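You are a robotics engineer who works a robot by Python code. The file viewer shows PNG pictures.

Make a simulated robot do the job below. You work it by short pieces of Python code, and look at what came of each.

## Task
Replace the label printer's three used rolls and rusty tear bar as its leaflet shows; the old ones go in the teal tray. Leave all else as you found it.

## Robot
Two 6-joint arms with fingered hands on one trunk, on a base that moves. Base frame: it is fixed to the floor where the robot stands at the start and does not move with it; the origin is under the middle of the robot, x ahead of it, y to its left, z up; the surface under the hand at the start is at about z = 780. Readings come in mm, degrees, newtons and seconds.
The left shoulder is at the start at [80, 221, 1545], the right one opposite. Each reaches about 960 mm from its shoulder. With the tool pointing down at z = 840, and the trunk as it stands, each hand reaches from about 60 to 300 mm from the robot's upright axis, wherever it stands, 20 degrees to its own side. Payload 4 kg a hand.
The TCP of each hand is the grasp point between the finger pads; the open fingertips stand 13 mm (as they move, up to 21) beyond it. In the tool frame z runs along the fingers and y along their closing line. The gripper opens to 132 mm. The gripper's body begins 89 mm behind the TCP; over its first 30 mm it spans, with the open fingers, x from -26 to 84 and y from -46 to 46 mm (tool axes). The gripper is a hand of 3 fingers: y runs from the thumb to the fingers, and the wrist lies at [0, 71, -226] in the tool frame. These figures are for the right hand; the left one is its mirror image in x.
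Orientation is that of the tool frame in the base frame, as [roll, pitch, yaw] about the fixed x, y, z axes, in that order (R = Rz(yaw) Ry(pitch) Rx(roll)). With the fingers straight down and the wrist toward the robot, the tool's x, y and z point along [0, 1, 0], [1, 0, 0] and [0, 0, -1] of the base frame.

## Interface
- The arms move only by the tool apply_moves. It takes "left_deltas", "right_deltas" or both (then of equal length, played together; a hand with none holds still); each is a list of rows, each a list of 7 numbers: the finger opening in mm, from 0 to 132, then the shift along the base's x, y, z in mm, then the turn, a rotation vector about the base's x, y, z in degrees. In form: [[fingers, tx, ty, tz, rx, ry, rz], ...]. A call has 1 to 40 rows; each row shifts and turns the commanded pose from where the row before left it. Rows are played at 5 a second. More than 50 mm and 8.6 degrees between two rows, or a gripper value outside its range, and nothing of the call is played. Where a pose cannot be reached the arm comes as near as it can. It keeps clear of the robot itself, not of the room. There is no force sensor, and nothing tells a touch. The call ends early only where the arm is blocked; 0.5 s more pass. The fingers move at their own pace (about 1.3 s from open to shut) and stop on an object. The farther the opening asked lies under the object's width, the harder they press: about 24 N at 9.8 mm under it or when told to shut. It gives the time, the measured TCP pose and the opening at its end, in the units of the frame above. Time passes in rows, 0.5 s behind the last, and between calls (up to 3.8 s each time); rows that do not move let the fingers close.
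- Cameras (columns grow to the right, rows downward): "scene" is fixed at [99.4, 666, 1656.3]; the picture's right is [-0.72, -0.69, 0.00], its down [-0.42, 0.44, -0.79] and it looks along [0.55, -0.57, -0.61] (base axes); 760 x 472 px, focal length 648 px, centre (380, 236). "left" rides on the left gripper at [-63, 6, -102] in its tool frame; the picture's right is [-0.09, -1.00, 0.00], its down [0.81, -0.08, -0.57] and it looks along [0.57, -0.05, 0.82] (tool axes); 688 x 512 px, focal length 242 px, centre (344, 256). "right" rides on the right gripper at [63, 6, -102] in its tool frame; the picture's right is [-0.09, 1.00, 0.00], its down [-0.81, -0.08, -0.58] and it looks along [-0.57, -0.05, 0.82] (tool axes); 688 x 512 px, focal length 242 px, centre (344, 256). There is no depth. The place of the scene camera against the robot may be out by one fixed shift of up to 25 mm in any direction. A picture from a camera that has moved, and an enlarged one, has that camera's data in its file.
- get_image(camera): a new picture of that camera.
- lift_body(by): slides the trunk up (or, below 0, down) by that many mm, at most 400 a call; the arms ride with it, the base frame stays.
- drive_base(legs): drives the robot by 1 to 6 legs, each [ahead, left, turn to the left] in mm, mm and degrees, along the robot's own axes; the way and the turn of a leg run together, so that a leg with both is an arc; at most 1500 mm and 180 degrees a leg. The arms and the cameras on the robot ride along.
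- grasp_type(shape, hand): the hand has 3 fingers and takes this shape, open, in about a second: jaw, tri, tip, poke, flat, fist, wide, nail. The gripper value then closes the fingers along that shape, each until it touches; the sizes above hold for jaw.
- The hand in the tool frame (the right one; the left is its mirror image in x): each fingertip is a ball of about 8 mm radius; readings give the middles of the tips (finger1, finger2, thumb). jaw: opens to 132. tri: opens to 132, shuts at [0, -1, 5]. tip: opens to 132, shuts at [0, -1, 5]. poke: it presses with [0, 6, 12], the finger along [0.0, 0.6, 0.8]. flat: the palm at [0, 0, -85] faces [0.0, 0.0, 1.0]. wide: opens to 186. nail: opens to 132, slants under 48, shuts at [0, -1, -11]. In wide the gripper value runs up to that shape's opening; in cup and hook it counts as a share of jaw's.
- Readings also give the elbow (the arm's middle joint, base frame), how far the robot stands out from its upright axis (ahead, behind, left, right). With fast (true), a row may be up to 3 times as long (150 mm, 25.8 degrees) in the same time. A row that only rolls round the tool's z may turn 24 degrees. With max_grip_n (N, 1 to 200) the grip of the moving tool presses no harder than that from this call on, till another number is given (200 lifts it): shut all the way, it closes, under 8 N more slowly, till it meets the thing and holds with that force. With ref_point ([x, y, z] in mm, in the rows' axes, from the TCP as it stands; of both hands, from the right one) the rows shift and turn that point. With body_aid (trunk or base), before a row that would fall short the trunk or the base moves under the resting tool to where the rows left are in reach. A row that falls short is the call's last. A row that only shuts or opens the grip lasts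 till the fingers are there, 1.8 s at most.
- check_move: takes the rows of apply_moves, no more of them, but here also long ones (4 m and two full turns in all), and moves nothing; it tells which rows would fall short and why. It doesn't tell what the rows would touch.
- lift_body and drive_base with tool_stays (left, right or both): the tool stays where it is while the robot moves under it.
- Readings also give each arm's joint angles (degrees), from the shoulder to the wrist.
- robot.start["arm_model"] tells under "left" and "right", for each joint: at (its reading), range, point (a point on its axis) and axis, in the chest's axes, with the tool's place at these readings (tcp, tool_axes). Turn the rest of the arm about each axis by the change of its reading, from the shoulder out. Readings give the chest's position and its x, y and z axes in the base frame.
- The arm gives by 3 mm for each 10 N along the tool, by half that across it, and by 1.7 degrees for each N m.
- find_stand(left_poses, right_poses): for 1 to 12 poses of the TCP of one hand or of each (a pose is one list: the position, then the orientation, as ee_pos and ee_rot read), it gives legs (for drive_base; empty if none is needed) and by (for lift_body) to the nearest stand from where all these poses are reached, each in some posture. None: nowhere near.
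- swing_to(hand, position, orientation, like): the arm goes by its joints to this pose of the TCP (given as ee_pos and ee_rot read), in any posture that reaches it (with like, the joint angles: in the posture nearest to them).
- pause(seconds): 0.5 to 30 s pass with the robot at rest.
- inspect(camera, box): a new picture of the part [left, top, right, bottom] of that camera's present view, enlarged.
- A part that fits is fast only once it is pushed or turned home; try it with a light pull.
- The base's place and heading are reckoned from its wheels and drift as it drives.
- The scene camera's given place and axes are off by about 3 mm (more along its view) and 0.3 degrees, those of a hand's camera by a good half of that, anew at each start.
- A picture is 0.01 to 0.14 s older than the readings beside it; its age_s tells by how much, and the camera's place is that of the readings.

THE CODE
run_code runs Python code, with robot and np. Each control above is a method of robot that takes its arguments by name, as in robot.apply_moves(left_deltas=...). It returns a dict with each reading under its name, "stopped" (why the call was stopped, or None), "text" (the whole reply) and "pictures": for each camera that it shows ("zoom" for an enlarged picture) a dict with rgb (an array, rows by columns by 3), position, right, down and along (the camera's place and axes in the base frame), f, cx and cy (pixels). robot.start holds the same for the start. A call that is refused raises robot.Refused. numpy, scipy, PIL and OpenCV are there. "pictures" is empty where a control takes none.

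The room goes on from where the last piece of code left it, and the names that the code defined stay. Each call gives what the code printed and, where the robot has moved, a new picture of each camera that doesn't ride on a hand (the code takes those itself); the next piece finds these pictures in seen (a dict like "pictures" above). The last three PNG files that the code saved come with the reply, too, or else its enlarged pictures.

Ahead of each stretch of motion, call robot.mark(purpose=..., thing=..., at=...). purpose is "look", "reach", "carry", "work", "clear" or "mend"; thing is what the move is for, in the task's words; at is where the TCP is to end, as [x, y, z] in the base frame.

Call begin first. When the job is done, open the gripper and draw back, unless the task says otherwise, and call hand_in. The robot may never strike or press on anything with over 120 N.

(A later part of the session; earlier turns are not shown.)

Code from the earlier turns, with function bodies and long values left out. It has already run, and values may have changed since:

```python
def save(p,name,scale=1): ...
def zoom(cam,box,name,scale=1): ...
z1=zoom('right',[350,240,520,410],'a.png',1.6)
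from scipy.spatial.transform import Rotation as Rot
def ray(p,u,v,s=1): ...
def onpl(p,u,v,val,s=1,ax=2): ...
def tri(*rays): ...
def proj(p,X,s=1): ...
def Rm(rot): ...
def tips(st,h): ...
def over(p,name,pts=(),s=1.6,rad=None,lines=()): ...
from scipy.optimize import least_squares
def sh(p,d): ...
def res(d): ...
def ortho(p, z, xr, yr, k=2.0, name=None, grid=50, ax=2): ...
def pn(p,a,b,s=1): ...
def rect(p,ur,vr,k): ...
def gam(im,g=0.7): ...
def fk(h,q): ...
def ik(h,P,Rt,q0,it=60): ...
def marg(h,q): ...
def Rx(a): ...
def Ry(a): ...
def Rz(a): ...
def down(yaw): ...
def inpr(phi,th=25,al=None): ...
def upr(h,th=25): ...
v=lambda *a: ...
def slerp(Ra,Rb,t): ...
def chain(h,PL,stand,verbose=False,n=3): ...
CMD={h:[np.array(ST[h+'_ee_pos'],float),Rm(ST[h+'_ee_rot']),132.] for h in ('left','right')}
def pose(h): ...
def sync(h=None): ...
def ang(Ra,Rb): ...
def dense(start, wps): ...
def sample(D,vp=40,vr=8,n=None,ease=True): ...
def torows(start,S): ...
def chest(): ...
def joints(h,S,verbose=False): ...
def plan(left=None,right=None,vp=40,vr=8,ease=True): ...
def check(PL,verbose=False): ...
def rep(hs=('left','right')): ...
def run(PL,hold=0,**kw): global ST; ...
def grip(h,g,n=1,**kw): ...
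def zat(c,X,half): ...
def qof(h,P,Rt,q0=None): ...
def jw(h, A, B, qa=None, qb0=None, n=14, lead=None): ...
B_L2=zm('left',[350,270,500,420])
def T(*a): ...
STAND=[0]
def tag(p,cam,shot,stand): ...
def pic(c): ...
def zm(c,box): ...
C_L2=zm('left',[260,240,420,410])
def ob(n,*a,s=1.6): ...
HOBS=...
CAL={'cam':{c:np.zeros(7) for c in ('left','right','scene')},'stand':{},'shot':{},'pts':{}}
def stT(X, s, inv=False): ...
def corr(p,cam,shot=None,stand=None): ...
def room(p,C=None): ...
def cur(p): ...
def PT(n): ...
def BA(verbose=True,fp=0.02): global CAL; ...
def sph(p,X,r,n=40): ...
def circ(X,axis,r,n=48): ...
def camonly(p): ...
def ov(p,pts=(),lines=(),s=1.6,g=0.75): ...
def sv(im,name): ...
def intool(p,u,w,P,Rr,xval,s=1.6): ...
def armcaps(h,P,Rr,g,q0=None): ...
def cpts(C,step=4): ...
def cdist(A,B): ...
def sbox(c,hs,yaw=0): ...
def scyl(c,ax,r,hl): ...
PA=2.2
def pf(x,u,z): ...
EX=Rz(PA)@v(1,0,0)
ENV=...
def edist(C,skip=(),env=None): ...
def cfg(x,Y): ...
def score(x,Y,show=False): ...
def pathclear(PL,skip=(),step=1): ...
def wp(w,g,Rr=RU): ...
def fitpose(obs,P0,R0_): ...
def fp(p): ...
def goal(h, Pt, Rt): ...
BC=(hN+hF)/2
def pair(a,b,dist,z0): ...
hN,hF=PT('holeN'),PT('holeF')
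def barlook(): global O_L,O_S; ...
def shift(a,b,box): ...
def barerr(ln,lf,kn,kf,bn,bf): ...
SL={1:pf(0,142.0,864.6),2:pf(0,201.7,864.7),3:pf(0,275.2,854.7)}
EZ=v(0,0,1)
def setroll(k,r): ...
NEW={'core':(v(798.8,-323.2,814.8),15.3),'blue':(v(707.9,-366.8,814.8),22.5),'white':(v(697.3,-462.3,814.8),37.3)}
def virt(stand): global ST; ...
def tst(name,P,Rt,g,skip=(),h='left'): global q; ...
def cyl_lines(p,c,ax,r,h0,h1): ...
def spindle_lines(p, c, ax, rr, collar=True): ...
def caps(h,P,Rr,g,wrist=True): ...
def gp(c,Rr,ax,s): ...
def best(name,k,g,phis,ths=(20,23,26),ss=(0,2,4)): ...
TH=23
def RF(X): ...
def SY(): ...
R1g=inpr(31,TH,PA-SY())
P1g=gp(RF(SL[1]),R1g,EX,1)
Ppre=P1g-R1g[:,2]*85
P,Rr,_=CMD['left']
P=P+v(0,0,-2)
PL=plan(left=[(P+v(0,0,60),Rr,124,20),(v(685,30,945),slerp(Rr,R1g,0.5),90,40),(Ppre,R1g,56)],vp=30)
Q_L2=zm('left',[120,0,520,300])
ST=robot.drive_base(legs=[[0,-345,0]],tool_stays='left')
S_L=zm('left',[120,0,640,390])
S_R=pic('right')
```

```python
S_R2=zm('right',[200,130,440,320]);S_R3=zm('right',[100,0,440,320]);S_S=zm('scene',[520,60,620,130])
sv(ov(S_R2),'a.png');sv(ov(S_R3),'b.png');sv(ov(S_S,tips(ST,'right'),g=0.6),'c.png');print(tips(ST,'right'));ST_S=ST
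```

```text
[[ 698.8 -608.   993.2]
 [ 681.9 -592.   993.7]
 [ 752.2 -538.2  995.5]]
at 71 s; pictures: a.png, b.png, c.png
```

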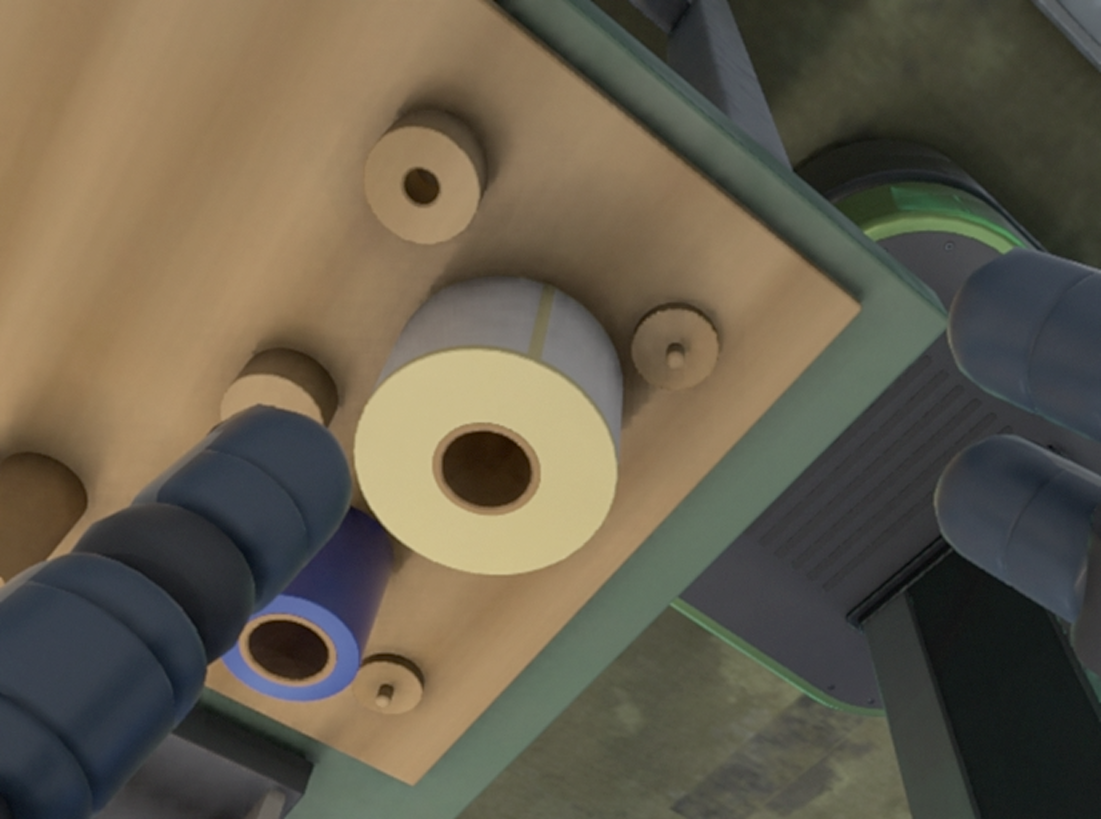

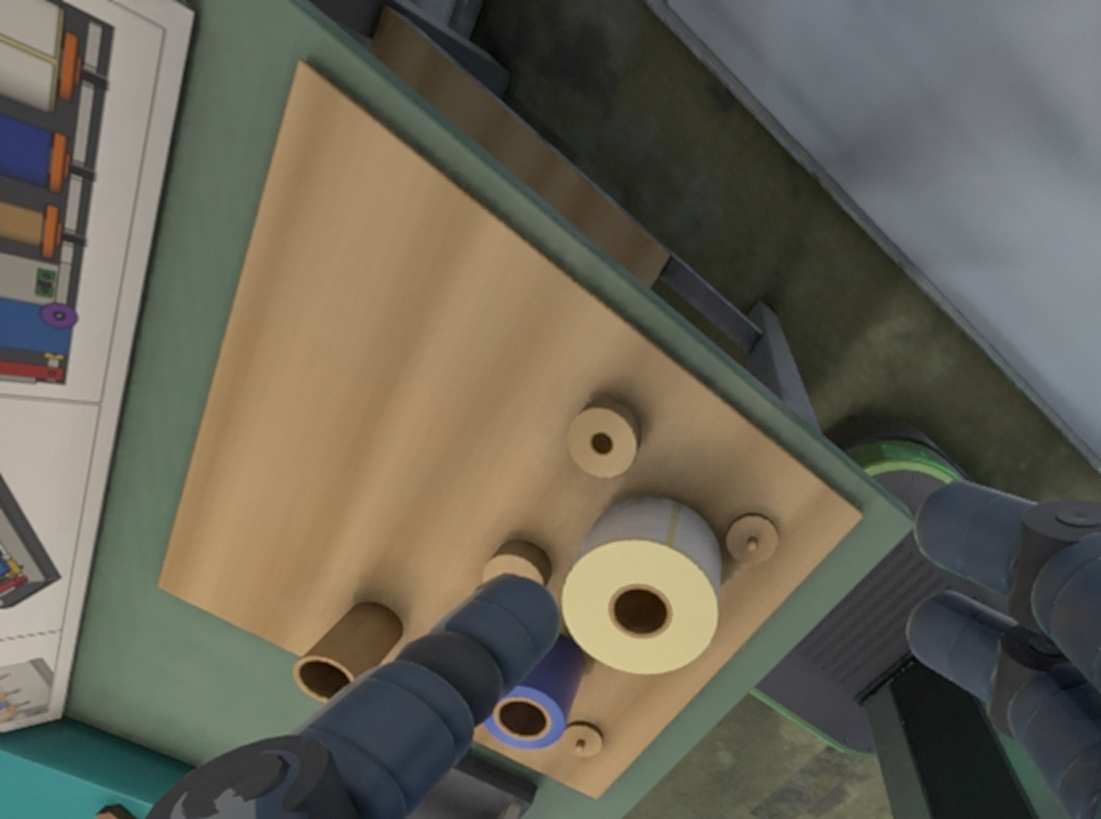

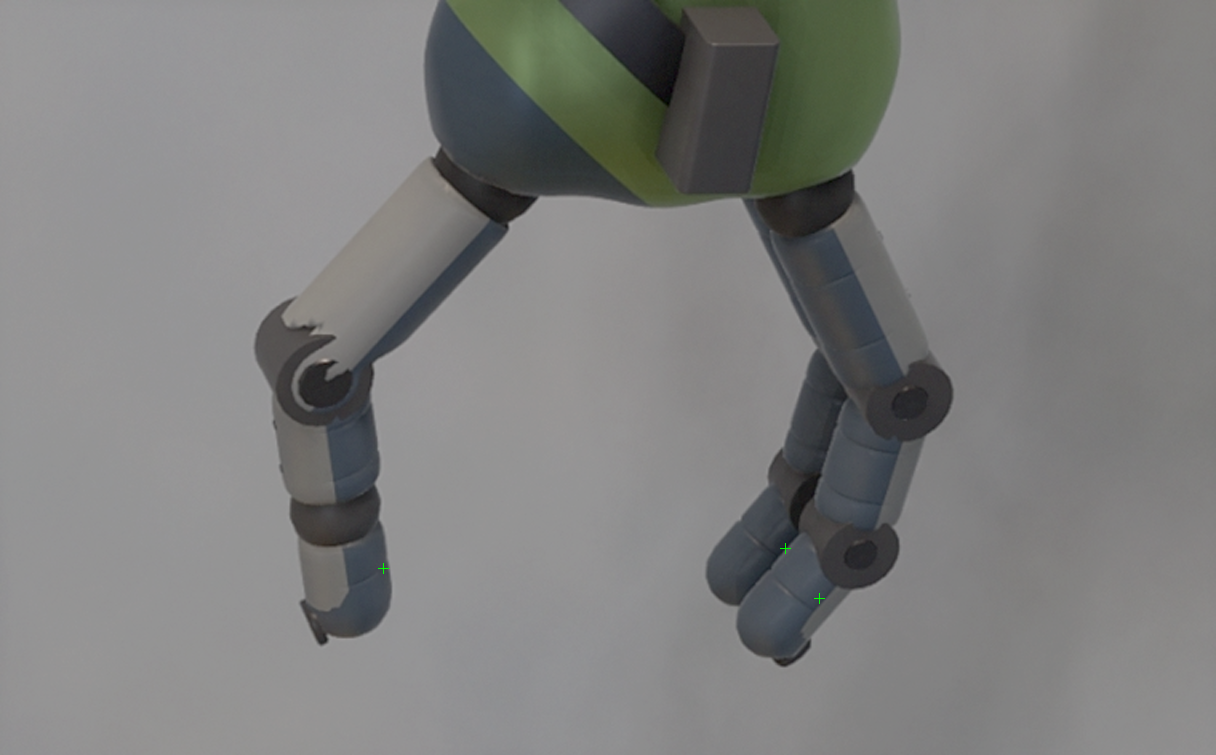

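```python
ob('stub1',(S_L,494,234),(Q_L2,628,296));ob('stub2',(S_L,331,163),(Q_L2,417,206));ob('stub3',(S_L,188,84),(Q_L2,232,102))
ob('wallendN',(S_L,60,99),(Q_L2,66,125));ob('knobN',(S_L,735,385),(Q_L2,941,493));ob('holeN',(S_L,991,437))
ob('sock3',(S_R2,421.5,186));ob('whitetop',(S_R2,486.5,468));ob('bluetop',(S_R2,287,649));ob('peg1',(S_R2,381,703));ob('boardc',(S_R2,414,786))
ob('boardc2',(S_R3,158,586));ob('boardc3',(S_R3,301,61));ob('boardc4',(S_R2,862,307),(C_L2,281,720),(B_L2,230,680),(z1,276,678));ob('coretop',(S_R3,324,679))
tr=tips(ST,'right');HOBS+=[(S_S,741,571,1.6,tr[0],2),(S_S,772,622,1.6,tr[1],2),(S_S,351,597,1.6,tr[2],2)]
CAL['stand'][2]=v(0,10,0)
BA()
```

```text
cost 47.60534956975097 395
holeN     [653.4  58.  838.8] [0.9 0.9 0.3 0.3 0.3 0.3 0.4]
holeF     [744.4  61.6 839.1] [0.9 0.2 0.3 0.5 1.1]
knobF     [746.8  -2.3 864.7] [0.2 1.8 2.2 0.2 1.  0.5 0.2]
knobN     [655.8  -5.9 864.6] [0.5 0.6 1.  0.3 0.6 1.  0.9 0.3 0.5]
blueN     [644.   35.  850.5] [0.7 1.3 0.5 1.4 0.8 0.8 0.5]
blueF     [755.3  39.6 851. ] [0.9 0.5 1.4 0.9 0.1 0.9 0.7]
nh1       [707.5 134.5 797.1] [0.4 0.6 0.7 1.3 0.9 0.5 1.1]
nh2       [712.4 225.6 797.5] [0.5 0.3 0.7 1. ]
nc1       [713.8 125.8 796.3] [0.4 0.5 0.5]
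nc2       [700.  126.6 796.7] [0.7 0.6 0.8]
nc3       [719.5 233.3 796.9] [1.2 1. ]
nc4       [706.  233.9 797.5] [0.1 0.1]
lboard    [603.1  91.9 786.1] [0.3 0.3 0.5 1.  0.6 1.8]
stub1     [647.  -84.7 864.7] [0.1 0.2 1.7 1.8 0.4 1.3]
stub2     [ 649.2 -144.3  864.9] [0.3 0.3 0.2 0.4 0.3 0.3]
stub3     [ 652.  -217.8  855.1] [1.1 1.  0.8 0.6 1.2]
bluetop   [ 707.9 -367.2  843.1] [0.4 0.6 0.2 0.5 0.3 1.2]
whitetop  [ 697.8 -464.4  843.1] [0.6 1.1 0.5 0.6 0.5]
coretop   [ 799.8 -324.9  842.9] [1.2 2.2 1. ]
peg1      [ 658.1 -326.   801.1] [1.3 0.6 1.5 0.4 0.6]
sock1     [ 747.7 -322.9  807.8] [0.1 0.9 0.8]
sock3     [ 754.8 -506.9  807.3] [0.6 1.5 0.9]
wallendN  [ 661.2 -255.1  881.7] [0.9 1.9 1.5 0.6 0.3 0.1 1. ]
boardc    [ 616.8 -278.7  786.8] [1.9 2.6 1.  0.5 1.3 1.2 1.5]
boardc2   [ 905.1 -267.9  786.1] [1.  1.8 0.4]
boardc3   [ 915.4 -546.2  786.3] [1.  1.8 0.3]
boardc4   [ 627.2 -557.3  787.3] [0.4 0.8 2.4 0.9]
hand [-0.6 -0.8]
hand [0.6 4.5]
hand [-4.7 -7.9]
hand [3.6 3.7]
hand [ 1.3 -1.7]
hand [ 5.3 -3.7]
hand [-6.4 -6.2]
cam left [ 1.05  0.45 -1.73 -0.05  0.08 -0.14 -0.  ]
cam right [1.48 0.96 2.97 0.07 0.14 0.04 0.  ]
cam scene [-1.58 -0.5  -9.66  0.05  0.14  0.02 -0.  ]
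stand 1 [0.7  1.87 0.14]
stand 2 [-2.89  3.54  0.52]
shot ('left', 't0') [-0.04 -0.08  0.01 -0.06  0.02  0.06]
shot ('left', 't11.2') [ 0.09 -0.38 -0.1  -0.13 -0.1  -0.04]
shot ('left', 't41.9') [-0.11 -0.06 -0.17 -0.01  0.04 -0.01]
shot ('left', 't50.3') [-0.04 -0.18  0.13 -0.08  0.    0.  ]
shot ('left', 't52.1') [ 0.06  0.25 -0.06  0.12  0.01 -0.04]
shot ('left', 't63.9') [ 0.85  0.22  0.09  0.05 -0.18  0.09]
shot ('left', 't71.5') [-0.03 -0.1  -0.   -0.04  0.01 -0.06]
shot ('left', 't9.4') [-0.39  0.48  0.78  0.02  0.09  0.03]
shot ('left', 'tA') [ 0.32  0.3  -0.19  0.08 -0.02  0.12]
shot ('right', 't0') [-0.23 -0.21  0.08 -0.1   0.13  0.02]
shot ('right', 't11.2') [-0.14 -0.09 -0.06 -0.04  0.06  0.03]
shot ('right', 't71.5') [ 0.08  0.03 -0.23 -0.09 -0.08  0.02]
shot ('right', 't9.4') [-0.08 -0.2   0.1  -0.13  0.06  0.01]
shot ('right', 'tA') [ 0.   -0.01  0.03  0.04 -0.01 -0.06]
at 71 s; pictures: none, as the robot has not moved
```

```python
PO=(CAL['pts']['holeN']+CAL['pts']['holeF'])/2*v(1,1,0)
loc=[Rz(PA).T@(CAL['pts'][n]-PO) for n in ('stub1','stub2','stub3')];print(loc)
SL={k+1:pf(0,-loc[k][1],loc[k][2]) for k in range(3)}
setroll(1,23);setroll(2,17.2);setroll(3,19)
for k,n in (('core','coretop'),('blue','bluetop'),('white','whitetop')):
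    NEW[k]=(CAL['pts'][n]*v(1,1,0)+v(0,0,815),NEW[k][1]);ENV[k]=scyl(NEW[k][0],EZ,NEW[k][1],28)
ENV['sock3']=scyl(CAL['pts']['sock3']-v(0,0,10),EZ,15,10);ENV['sock2']=scyl(v(751.2,-415,797),EZ,15,10)
EXr=Rz(-SY())@EX
R1g=inpr(31,TH,PA-SY());P1g=gp(RF(SL[1]),R1g,EXr,1)
robot.mark(purpose='reach',thing='used ribbon roll',at=list(P1g))
Pc,Rc2=goal('left',P1g,R1g)
PL=plan(left=[(Pc-R1g[:,2]*50,Rc2,56,15),(Pc,Rc2,55)],vp=16)
check(PL);pathclear(PL,skip=('shaft1',))
run(PL)
def look(h,X,half,name,lines=None,pts=()):
    p=zat(h,X,half);q=camonly(p) if h!='scene' else cur(p)
    sv(ov(q,pts,lines(q) if lines else ()),name);return p
U_L=look('left',RF(SL[1]),150,'a.png',lambda q:spindle_lines(q,RF(SL[1]),EXr,23))
U_S=look('scene',RF(SL[1]),45,'b.png',None,tips(ST,'left'))
print((tips(ST,'left')-RF(SL[1]))@R1g)
```

```text
[array([ -57.4, -142.4,  864.7]), array([ -57.5, -202.1,  864.9]), array([ -57.5, -275.6,  855.1])]
left 7 rows; min margin 29.3 end [ 15.1  -8.  103.9  -6.7 -76.4 -89.6]
every row is in reach
left fingertips at the last pose, as now bent (base frame): [[698.0, -121.0, 878.0], [720.0, -115.0, 885.0], [707.0, -55.0, 845.0]]
{'left': (3.6, 'roll2', 'fb_dist', 6), 'arms': (np.float64(315.4), 'upper', 'upper', 0)}
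left [708.8 -84.3 869. ] [147.  -19.7  14.1] w 55.1 | meas-cmd [1.8 0.2 1.6] [ 0.2 -0.1  0.1] | q [ 15.2  -8.6 104.8  -6.7 -76.5 -89.6] tips [[-12.2, 36.6, 5.4], [11.7, 35.8, 4.6], [0.2, -35.4, 3.5]]
t 73.3 stopped None chest [225.2, -347.4, 1460.2]
[[ -9.   37.3   1.9]
 [ 14.9  36.5   1. ]
 [  3.4 -34.7  -0.3]]
at 73 s; pictures: scene, a.png, b.png
```

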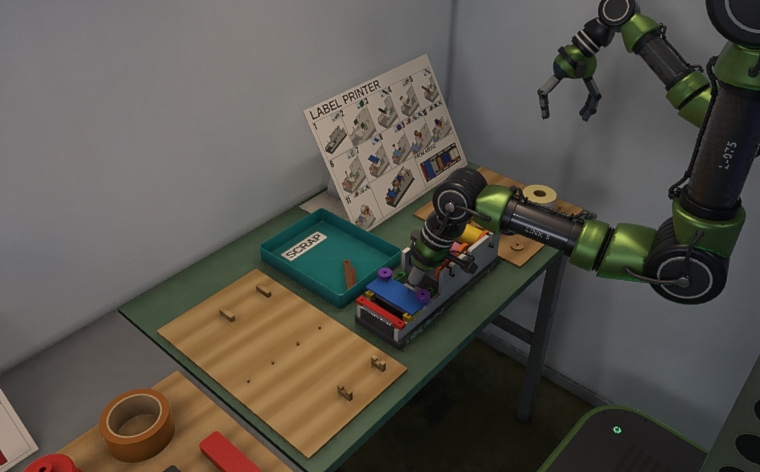

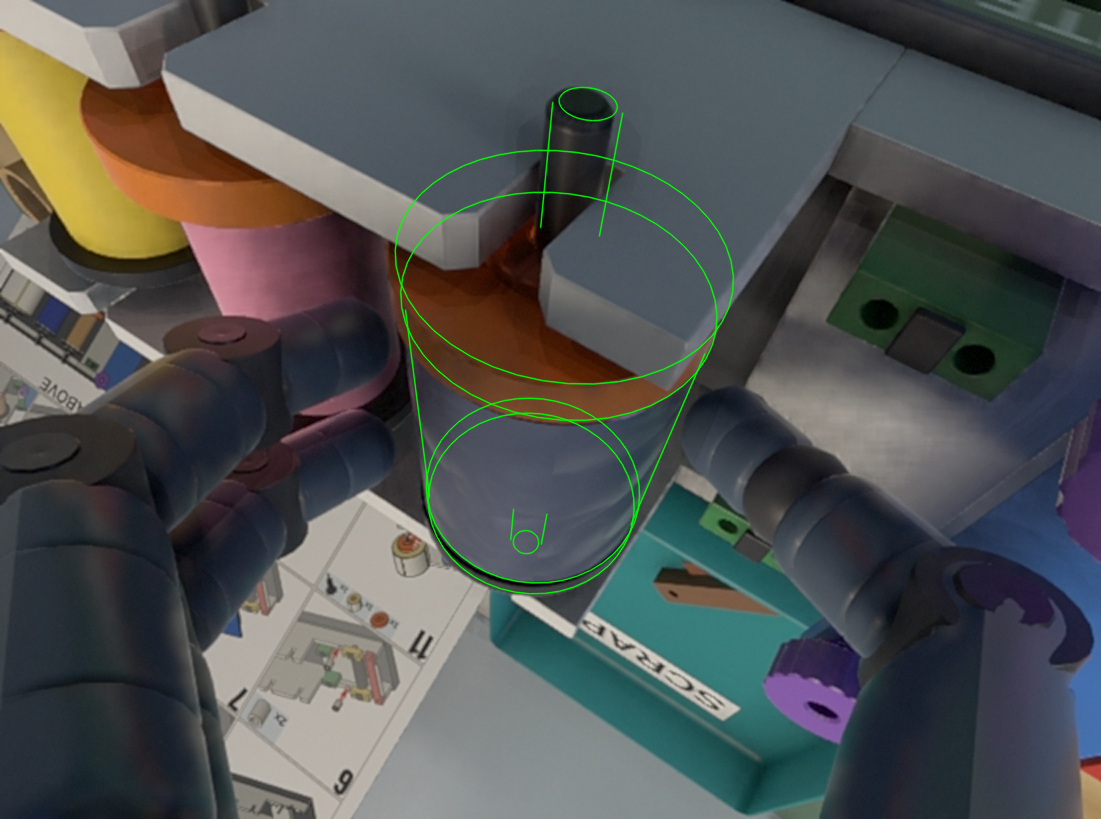

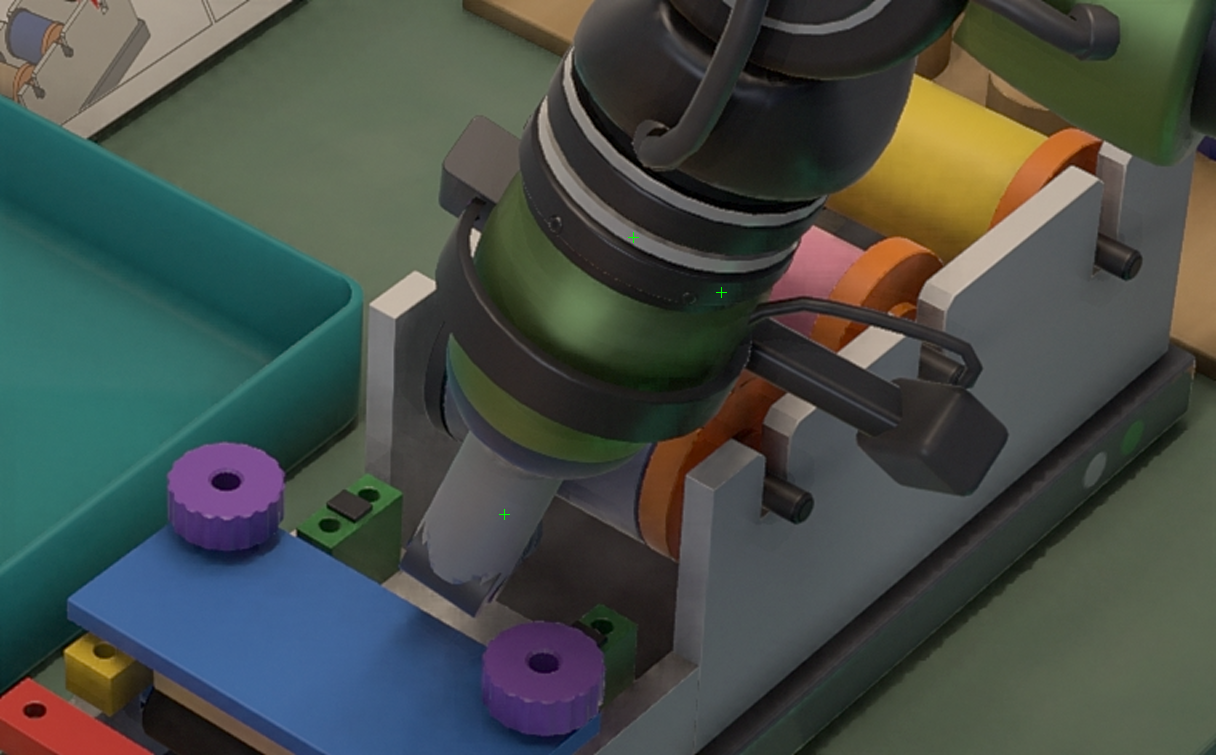

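```python
grip('left',30)
ST_G=ST;U_L=look('left',RF(SL[1]),150,'a.png',lambda q:spindle_lines(q,RF(SL[1]),EXr,23))
P,Rr=pose('left');SP=(Rr.T@(RF(SL[1])-P),Rr.T@EXr);print('spindle in tool',SP)
robot.mark(purpose='carry',thing='used ribbon roll on its spindle',at=list(RF(CAL['pts']['sock3'])+v(0,0,40)))
P,Rr,_=CMD['left']
run({'left':[[P+v(0,0,z),Rr,30] for z in (3,9,18,30,44,54)]})
def inhand():
    P,Rr=pose('left');return P+Rr@SP[0],Rr@SP[1]
c_,ax=inhand()
U_L2=look('left',c_,150,'b.png',lambda q:spindle_lines(q,c_,ax,23))
U_S=look('scene',c_,45,'c.png',lambda q:spindle_lines(q,c_,ax,23))
```

```text
left [708.8 -84.3 868.7] [147.  -19.7  14. ] w 42.3 | meas-cmd [1.8 0.2 1.3] [ 0.2 -0.1  0. ] | q [ 15.2  -8.6 104.8  -6.7 -76.4 -89.6] tips [[-12.2, 28.8, 5.3], [11.8, 29.1, 4.3], [0.2, -27.2, 3.5]]
t 74.4 stopped None chest [225.3, -347.2, 1460.2]
spindle in tool (array([-3.1, -0.5,  3.4]), array([ 0.9, -0. ,  0.4]))
left [705.1 -82.5 921.9] [147.  -19.7  13.9] w 42.2 | meas-cmd [-1.9  2.   0.5] [ 0.2 -0.1 -0.1] | q [ 15.4  -8.4 113.6  -6.5 -85.3 -90.8] tips [[-12.2, 28.8, 5.3], [11.8, 29.1, 4.3], [0.2, -27.2, 3.5]]
t 76.1 stopped None chest [225.3, -347.4, 1460.2]
at 76 s; pictures: scene, a.png, b.png, c.png
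```

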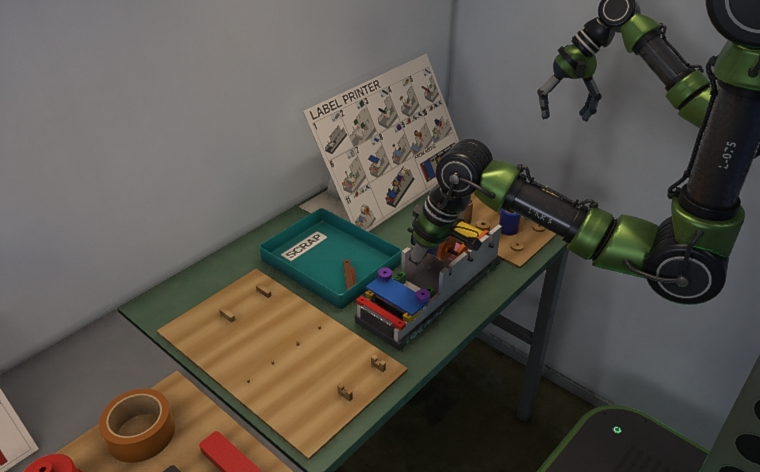

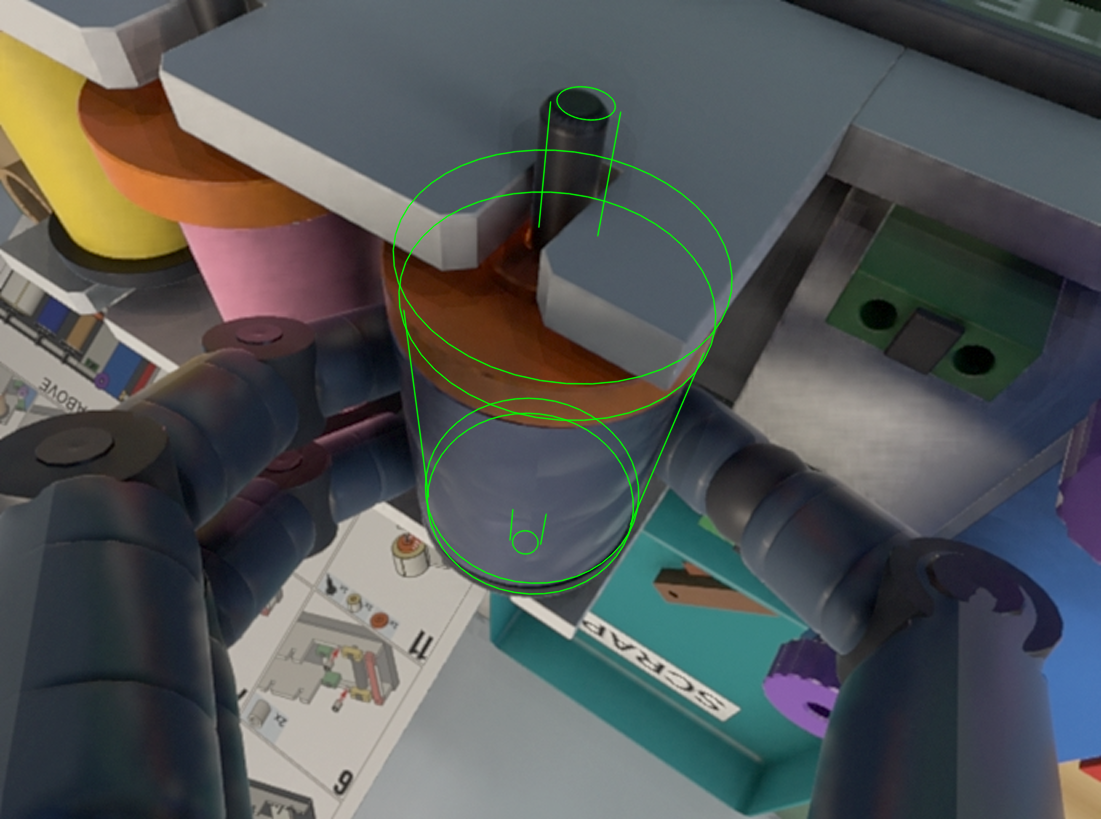

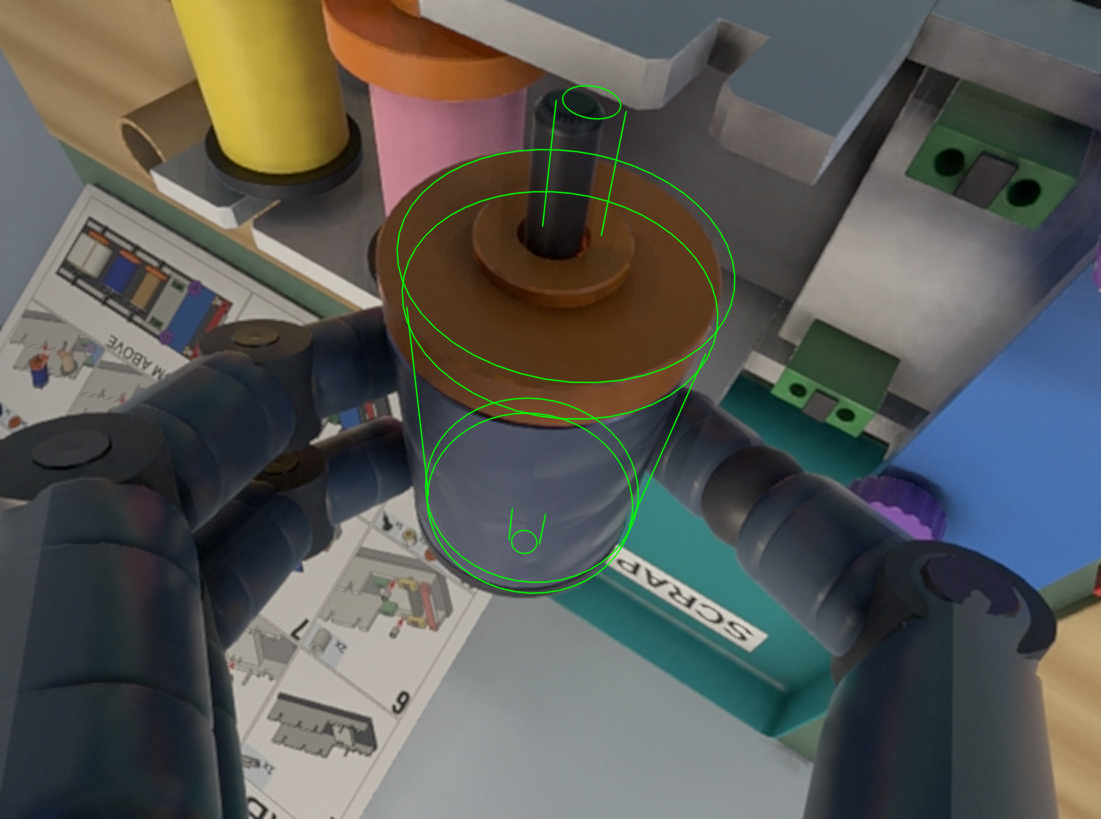

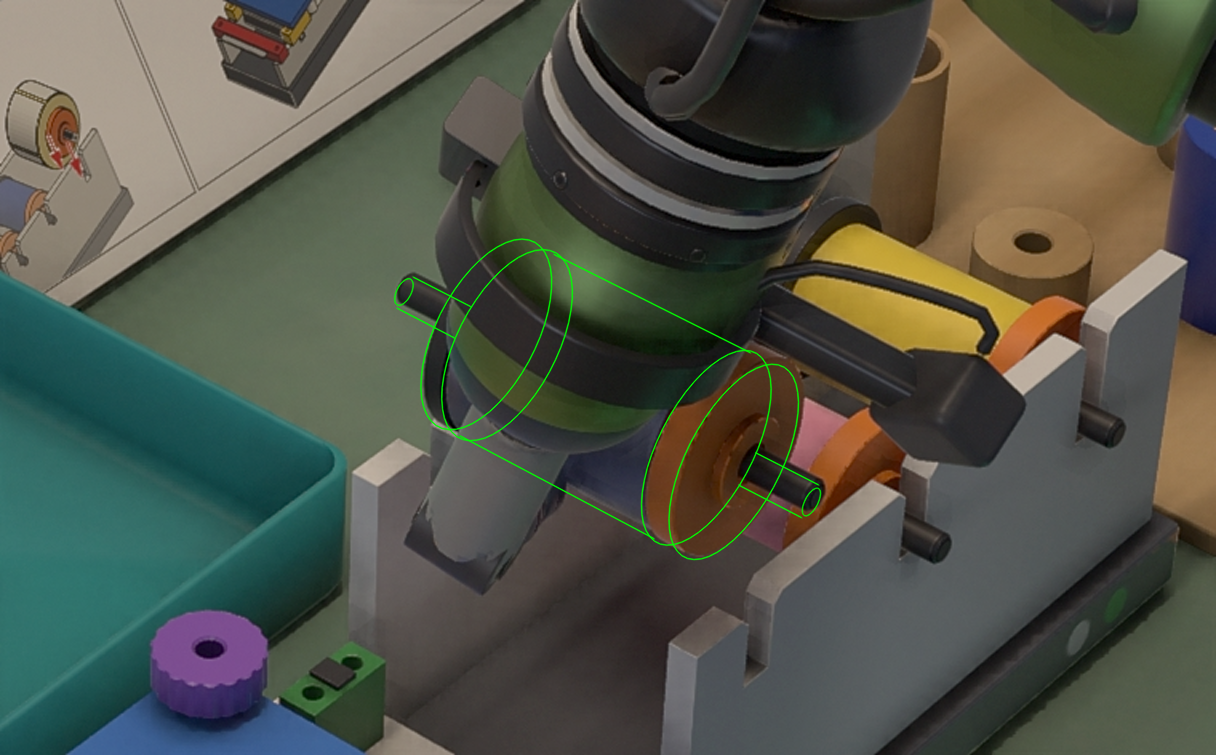

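```python
def fitaxis(items,c0,ax0,prior=(3,0.05),axial=None):
    # items: (pic,u,v,kind,h,r): 'pt' point on the axis at h, 'circ' point on circle, 'sil' point on a cylinder's outline
    ax0=np.array(ax0)/np.linalg.norm(ax0);e1=np.cross(ax0,[0.3,0.5,0.2]);e1/=np.linalg.norm(e1);e2=np.cross(ax0,e1)
    def un(x):
        a=ax0+x[3]*e1+x[4]*e2;return c0+x[0]*e1+x[1]*e2+x[2]*ax0,a/np.linalg.norm(a)
    def f(x):
        c,a=un(x);r=[]
        for p,u,w,kind,h,rad in items:
            if kind=='pt': r+=list((proj(p,c+a*h,1.6)-(u,w))/1.5)
            elif kind=='circ':
                Q=proj(p,np.array(circ(c+a*h,a,rad,181)),1.6);d=np.linalg.norm(Q-(u,w),axis=1);i=min(max(d.argmin(),1),179)
                t=Q[i+1]-Q[i-1];t/=np.linalg.norm(t);n=np.array([t[1],-t[0]]);r.append(n@(np.array((u,w))-Q[i])/1.5)
            else:
                o,d=ray(p,u,w,1.6);n=np.cross(d,a);n/=np.linalg.norm(n);D=np.linalg.norm(c-o)
                r.append((abs((o-c)@n)-rad)*p['f']*1.6/D/1.5)
        return np.r_[r,x[:2]/prior[0],x[2]/(axial or prior[0]),x[3:]/prior[1]]
    s=least_squares(f,np.zeros(5),loss='soft_l1',diff_step=None,x_scale=[1,1,1,0.02,0.02]);c,a=un(s.x);return c,a,s.fun[:-5]*1.5
p=camonly(U_L2);c_,ax=inhand()
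it=[(p,567,104,'pt',-57.3,0),(p,377,255,'circ',-36.5,23.7),(p,721,290,'circ',-36.5,23.7),(p,560,389,'circ',-36.5,23.7),(p,560,427,'circ',-29,23.7),(p,530,597,'circ',27,23.7),(p,414,470,'sil',0,23),(p,648,490,'sil',0,23)]
c2,a2,e=fitaxis(it,c_,ax);print(c2-c_,np.degrees(a2-ax),e)
P,Rr=pose('left');SP=(Rr.T@(c2-P),Rr.T@a2);print(SP[0],SP[1]*100)
def align(Rn,ax_tool,target):
    a=Rn@ax_tool;w=np.cross(a,target);return Rot.from_rotvec(w/max(np.linalg.norm(w),1e-9)*np.arctan2(np.linalg.norm(w),a@target)).as_matrix()@Rn
def handfor(c,Rn,target):
    Rr=align(Rn,SP[1],target);return np.array(c)-Rr@SP[0],Rr
HELD=[None]
_caps=caps
def heldcaps(P,Rr,r):
    c=P+Rr@SP[0];a=Rr@SP[1]
    out=[('stub',c-a*54,c+a*54,4.)] if HELD[0][1] else []
    for h,rr in ((-24,r),(0,r),(24,r))+(((30,23.7),(-33,23.7)) if HELD[0][1] else ()):
        Q=circ(c+a*h,a,rr-3.5,9);out+=[('held',Q[i],Q[i+1],3.5) for i in range(8)]
    return out
def armcaps(h,P,Rr,g,q0=None):
    C,Rc=chest();q=qof(h,P,Rr,q0);p,r,pts,axs=fk(h,q);W=C+pts@Rc.T
    if h=='left' and HELD[0]: g=2*HELD[0][0]-3
    return caps(h,P,Rr,g)+(heldcaps(P,Rr,HELD[0][0]) if h=='left' and HELD[0] else [])+[('fore',W[4],W[5],45.),('elbow',W[3],W[4],65.),('upper',W[2],W[3],60.)],q,marg(h,q)-np.linalg.norm(C+Rc@p-P)
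HELD[0]=(23,True);setroll(1,None)
SK=RF(CAL['pts']['sock3']);print(SK)
Ph,Rh=handfor(SK+v(0,0,57.3+10),upr(-45,TH),-EZ)
YB=-145;RBW=down(YB);PBW=SK*v(1,1,0)+RBW[:,0]*100+v(0,0,855)
A0=(CMD['left'][0]+v(0,-15,22),CMD['left'][1],30)
wl=[A0+(10,)]+jw('left',A0,(Ph+v(-8,18,62),Rh,30),n=8)
wl[-1]=wl[-1]+(25,);wl+=[(Ph+v(0,0,20),Rh,30,10),(Ph,Rh,30)]
wr=[(PBW+v(-25,0,80),RBW,62,30),(PBW,RBW,62)]
PL=plan(left=wl,right=wr);check(PL);pathclear(PL)
print(np.array([list(s[0])+list(s[1]@SP[1]) for s in PL['left']]))
```

```text
[-0.   0.1  3.1] [-0.1  2.   0.8] [-0.2  0.2 -0.3 -1.1  0.3 -0.1 -0.5  1.3  3.6]
[-2.   0.9  0.9] [93.1 -2.3 36.5]
[ 754.  -511.   807.3]
left 22 rows; min margin 26.5 end [-28.    6.9  66.1  80.5 -56.    4. ]
right 22 rows; min margin 23.4 end [  8.3  11.8  81.   29.1 -64.5 130.8]
every row is in reach
left fingertips at the last pose, as now bent (base frame): [[778.0, -496.0, 882.0], [773.0, -490.0, 860.0], [735.0, -531.0, 870.0]]
right fingertips at the last pose, as now bent (base frame): [[783.0, -628.0, 851.0], [769.0, -608.0, 851.0], [847.0, -568.0, 852.0]]
{'left': (9.3, 'sock3', 'stub', 21), 'right': (43.4, 'roomwall', 'wrist', 19), 'arms': (np.float64(53.2), 'held', 'ball', 19)}
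[[ 707.1  -95.3  937.1    1.     0.1    0. ]
 [ 721.5 -128.2  945.1    1.     0.1    0. ]
 [ 738.6 -162.3  947.2    1.     0.1    0. ]
 [ 750.4 -193.5  951.2    1.     0.2    0. ]
 [ 761.6 -224.5  955.4    1.     0.2    0. ]
 [ 768.7 -251.4  959.8    1.     0.3   -0. ]
 [ 775.2 -277.9  964.2    0.9    0.3   -0.1]
 [ 779.2 -301.   967.5    0.9    0.4   -0.2]
 [ 782.3 -323.1  970.5    0.9    0.4   -0.3]
 [ 784.  -343.3  972.     0.8    0.4   -0.4]
 [ 784.4 -361.9  972.4    0.8    0.4   -0.5]
 [ 784.3 -380.   972.3    0.7    0.4   -0.6]
 [ 782.  -396.2  969.7    0.7    0.3   -0.7]
 [ 779.8 -412.4  967.1    0.6    0.3   -0.8]
 [ 775.6 -427.6  962.7    0.5    0.2   -0.8]
 [ 770.5 -442.3  957.6    0.4    0.2   -0.9]
 [ 765.  -457.   952.2    0.3    0.1   -0.9]
 [ 756.8 -471.   945.4    0.2    0.1   -1. ]
 [ 748.6 -485.2  938.4    0.1    0.    -1. ]
 [ 749.  -503.3  909.8    0.     0.    -1. ]
 [ 752.2 -510.5  884.5    0.     0.    -1. ]
 [ 752.2 -510.5  873.1    0.     0.    -1. ]]
at 76 s; pictures: scene
```

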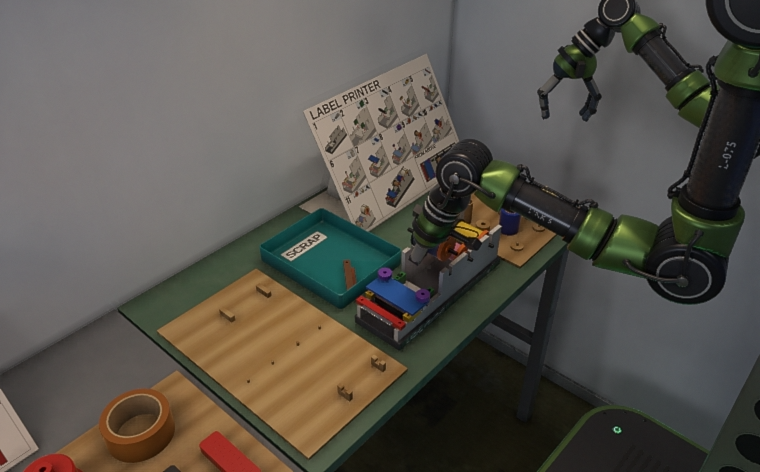

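```python
run(PL)
c_,ax=inhand()
V_L=look('left',c_,150,'a.png',lambda q:spindle_lines(q,c_,ax,23))
V_R=look('right',c_-v(0,0,15),105,'b.png',lambda q:spindle_lines(q,c_,ax,23)+[circ(SK,EZ,15),circ(SK,EZ,5)])
V_S=look('scene',c_,45,'c.png',lambda q:spindle_lines(q,c_,ax,23))
```

```text
left [ 750.  -509.8  874.4] [175.3  68.6 130.7] w 42.1 | meas-cmd [-2.2  0.7  1.3] [ 0.2 -0.4  0.1] | q [-28.4   5.7  68.3  79.9 -55.5   4.8] tips [[-12.2, 28.8, 5.3], [11.8, 29.1, 4.3], [0.2, -27.2, 3.5]]
right [ 809.3 -592.6  856.4] [180.    0.  -54.9] w 62.2 | meas-cmd [-2.   0.3  1.4] [-0.   0.   0.1] | q [  8.3  10.9  82.8  29.  -65.2 131.1] tips [[11.4, 38.4, 5.6], [-11.9, 38.6, 5.2], [0.1, -39.4, 4.0]]
t 81.0 stopped None chest [225.2, -347.6, 1460.5]
at 81 s; pictures: scene, a.png, b.png, c.png
```

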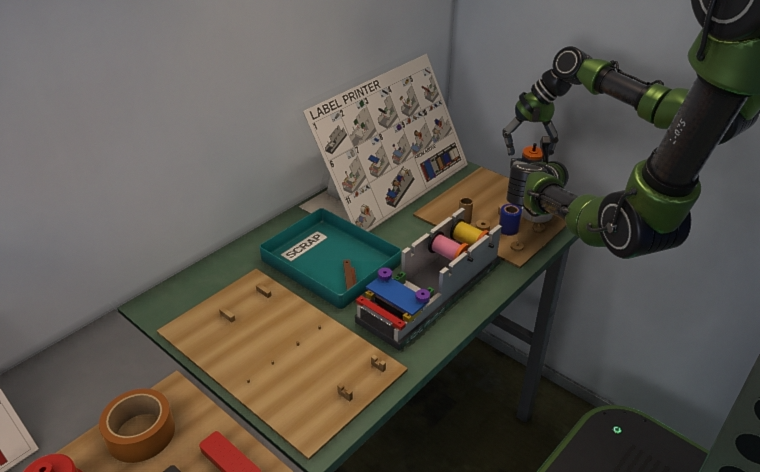

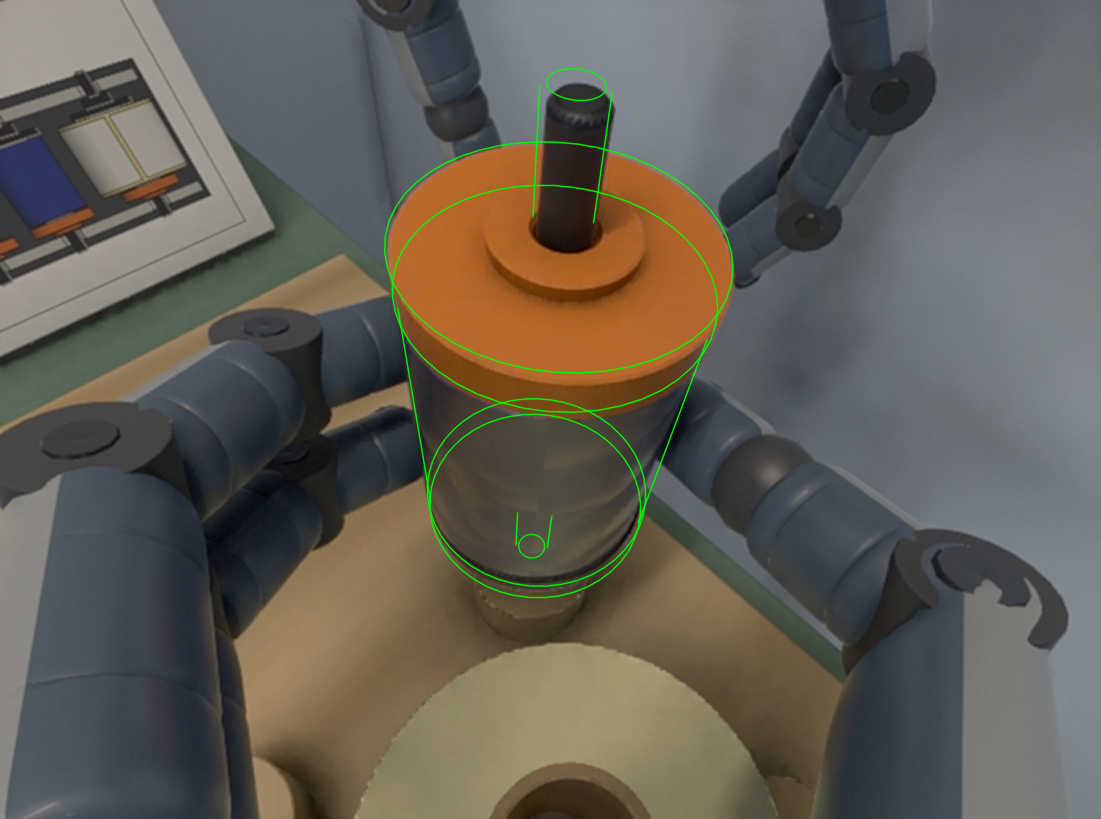

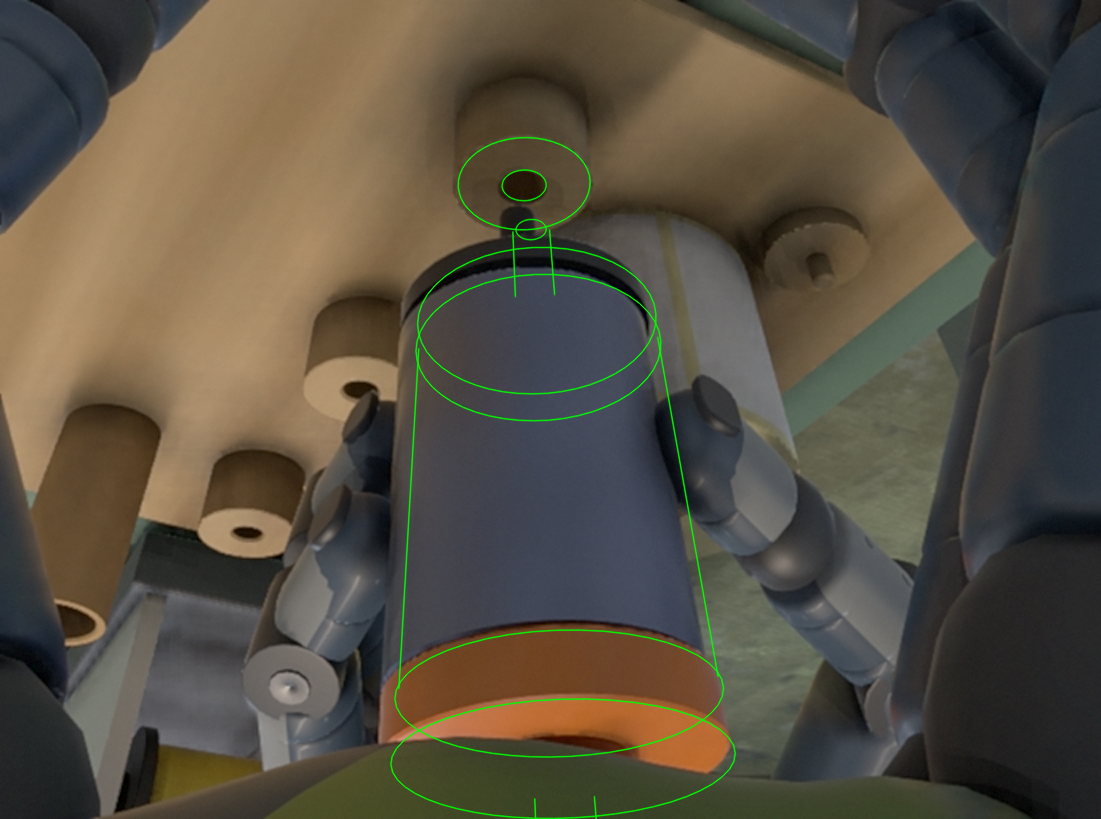

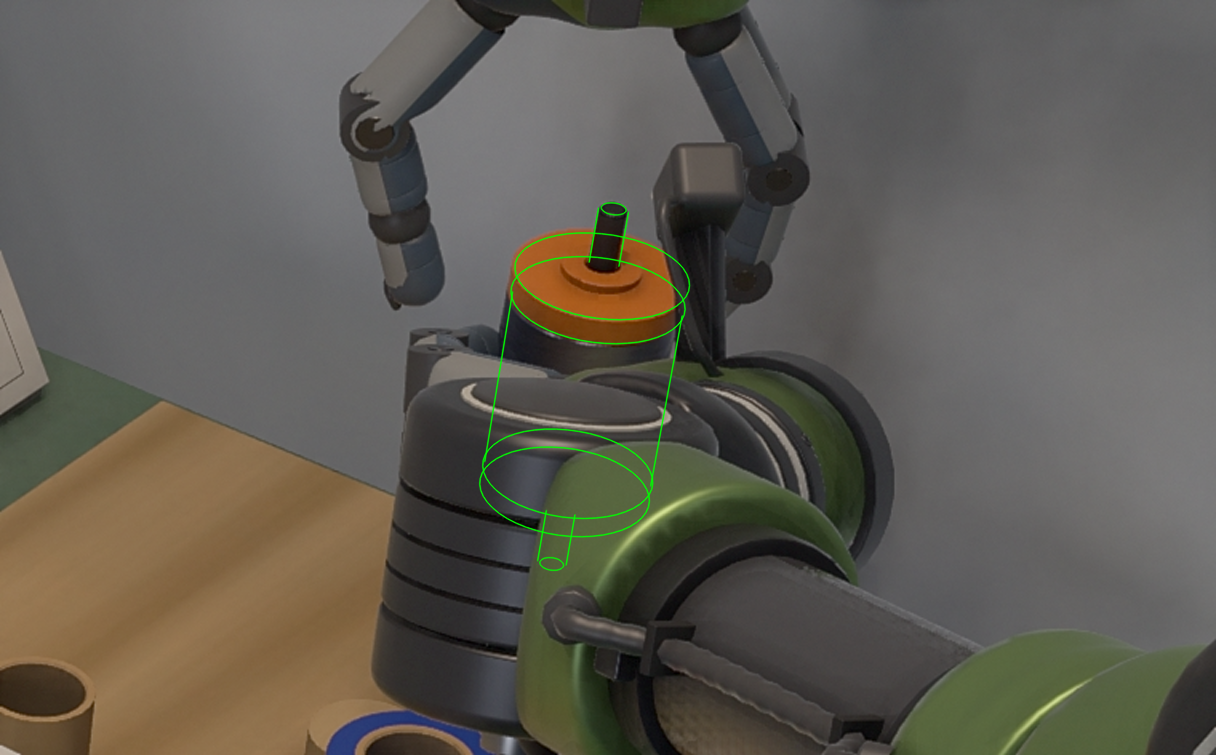

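```python
V_R2=zat('right',SK+v(0,0,10),42);sv(ov(V_R2,g=0.5),'a.png')
V_L2=zat('left',c_,150);sv(ov(V_L2,g=0.6),'b.png');sv(ov(V_R,g=0.55),'c.png')
```

```text
at 81 s; pictures: a.png, b.png, c.png
```

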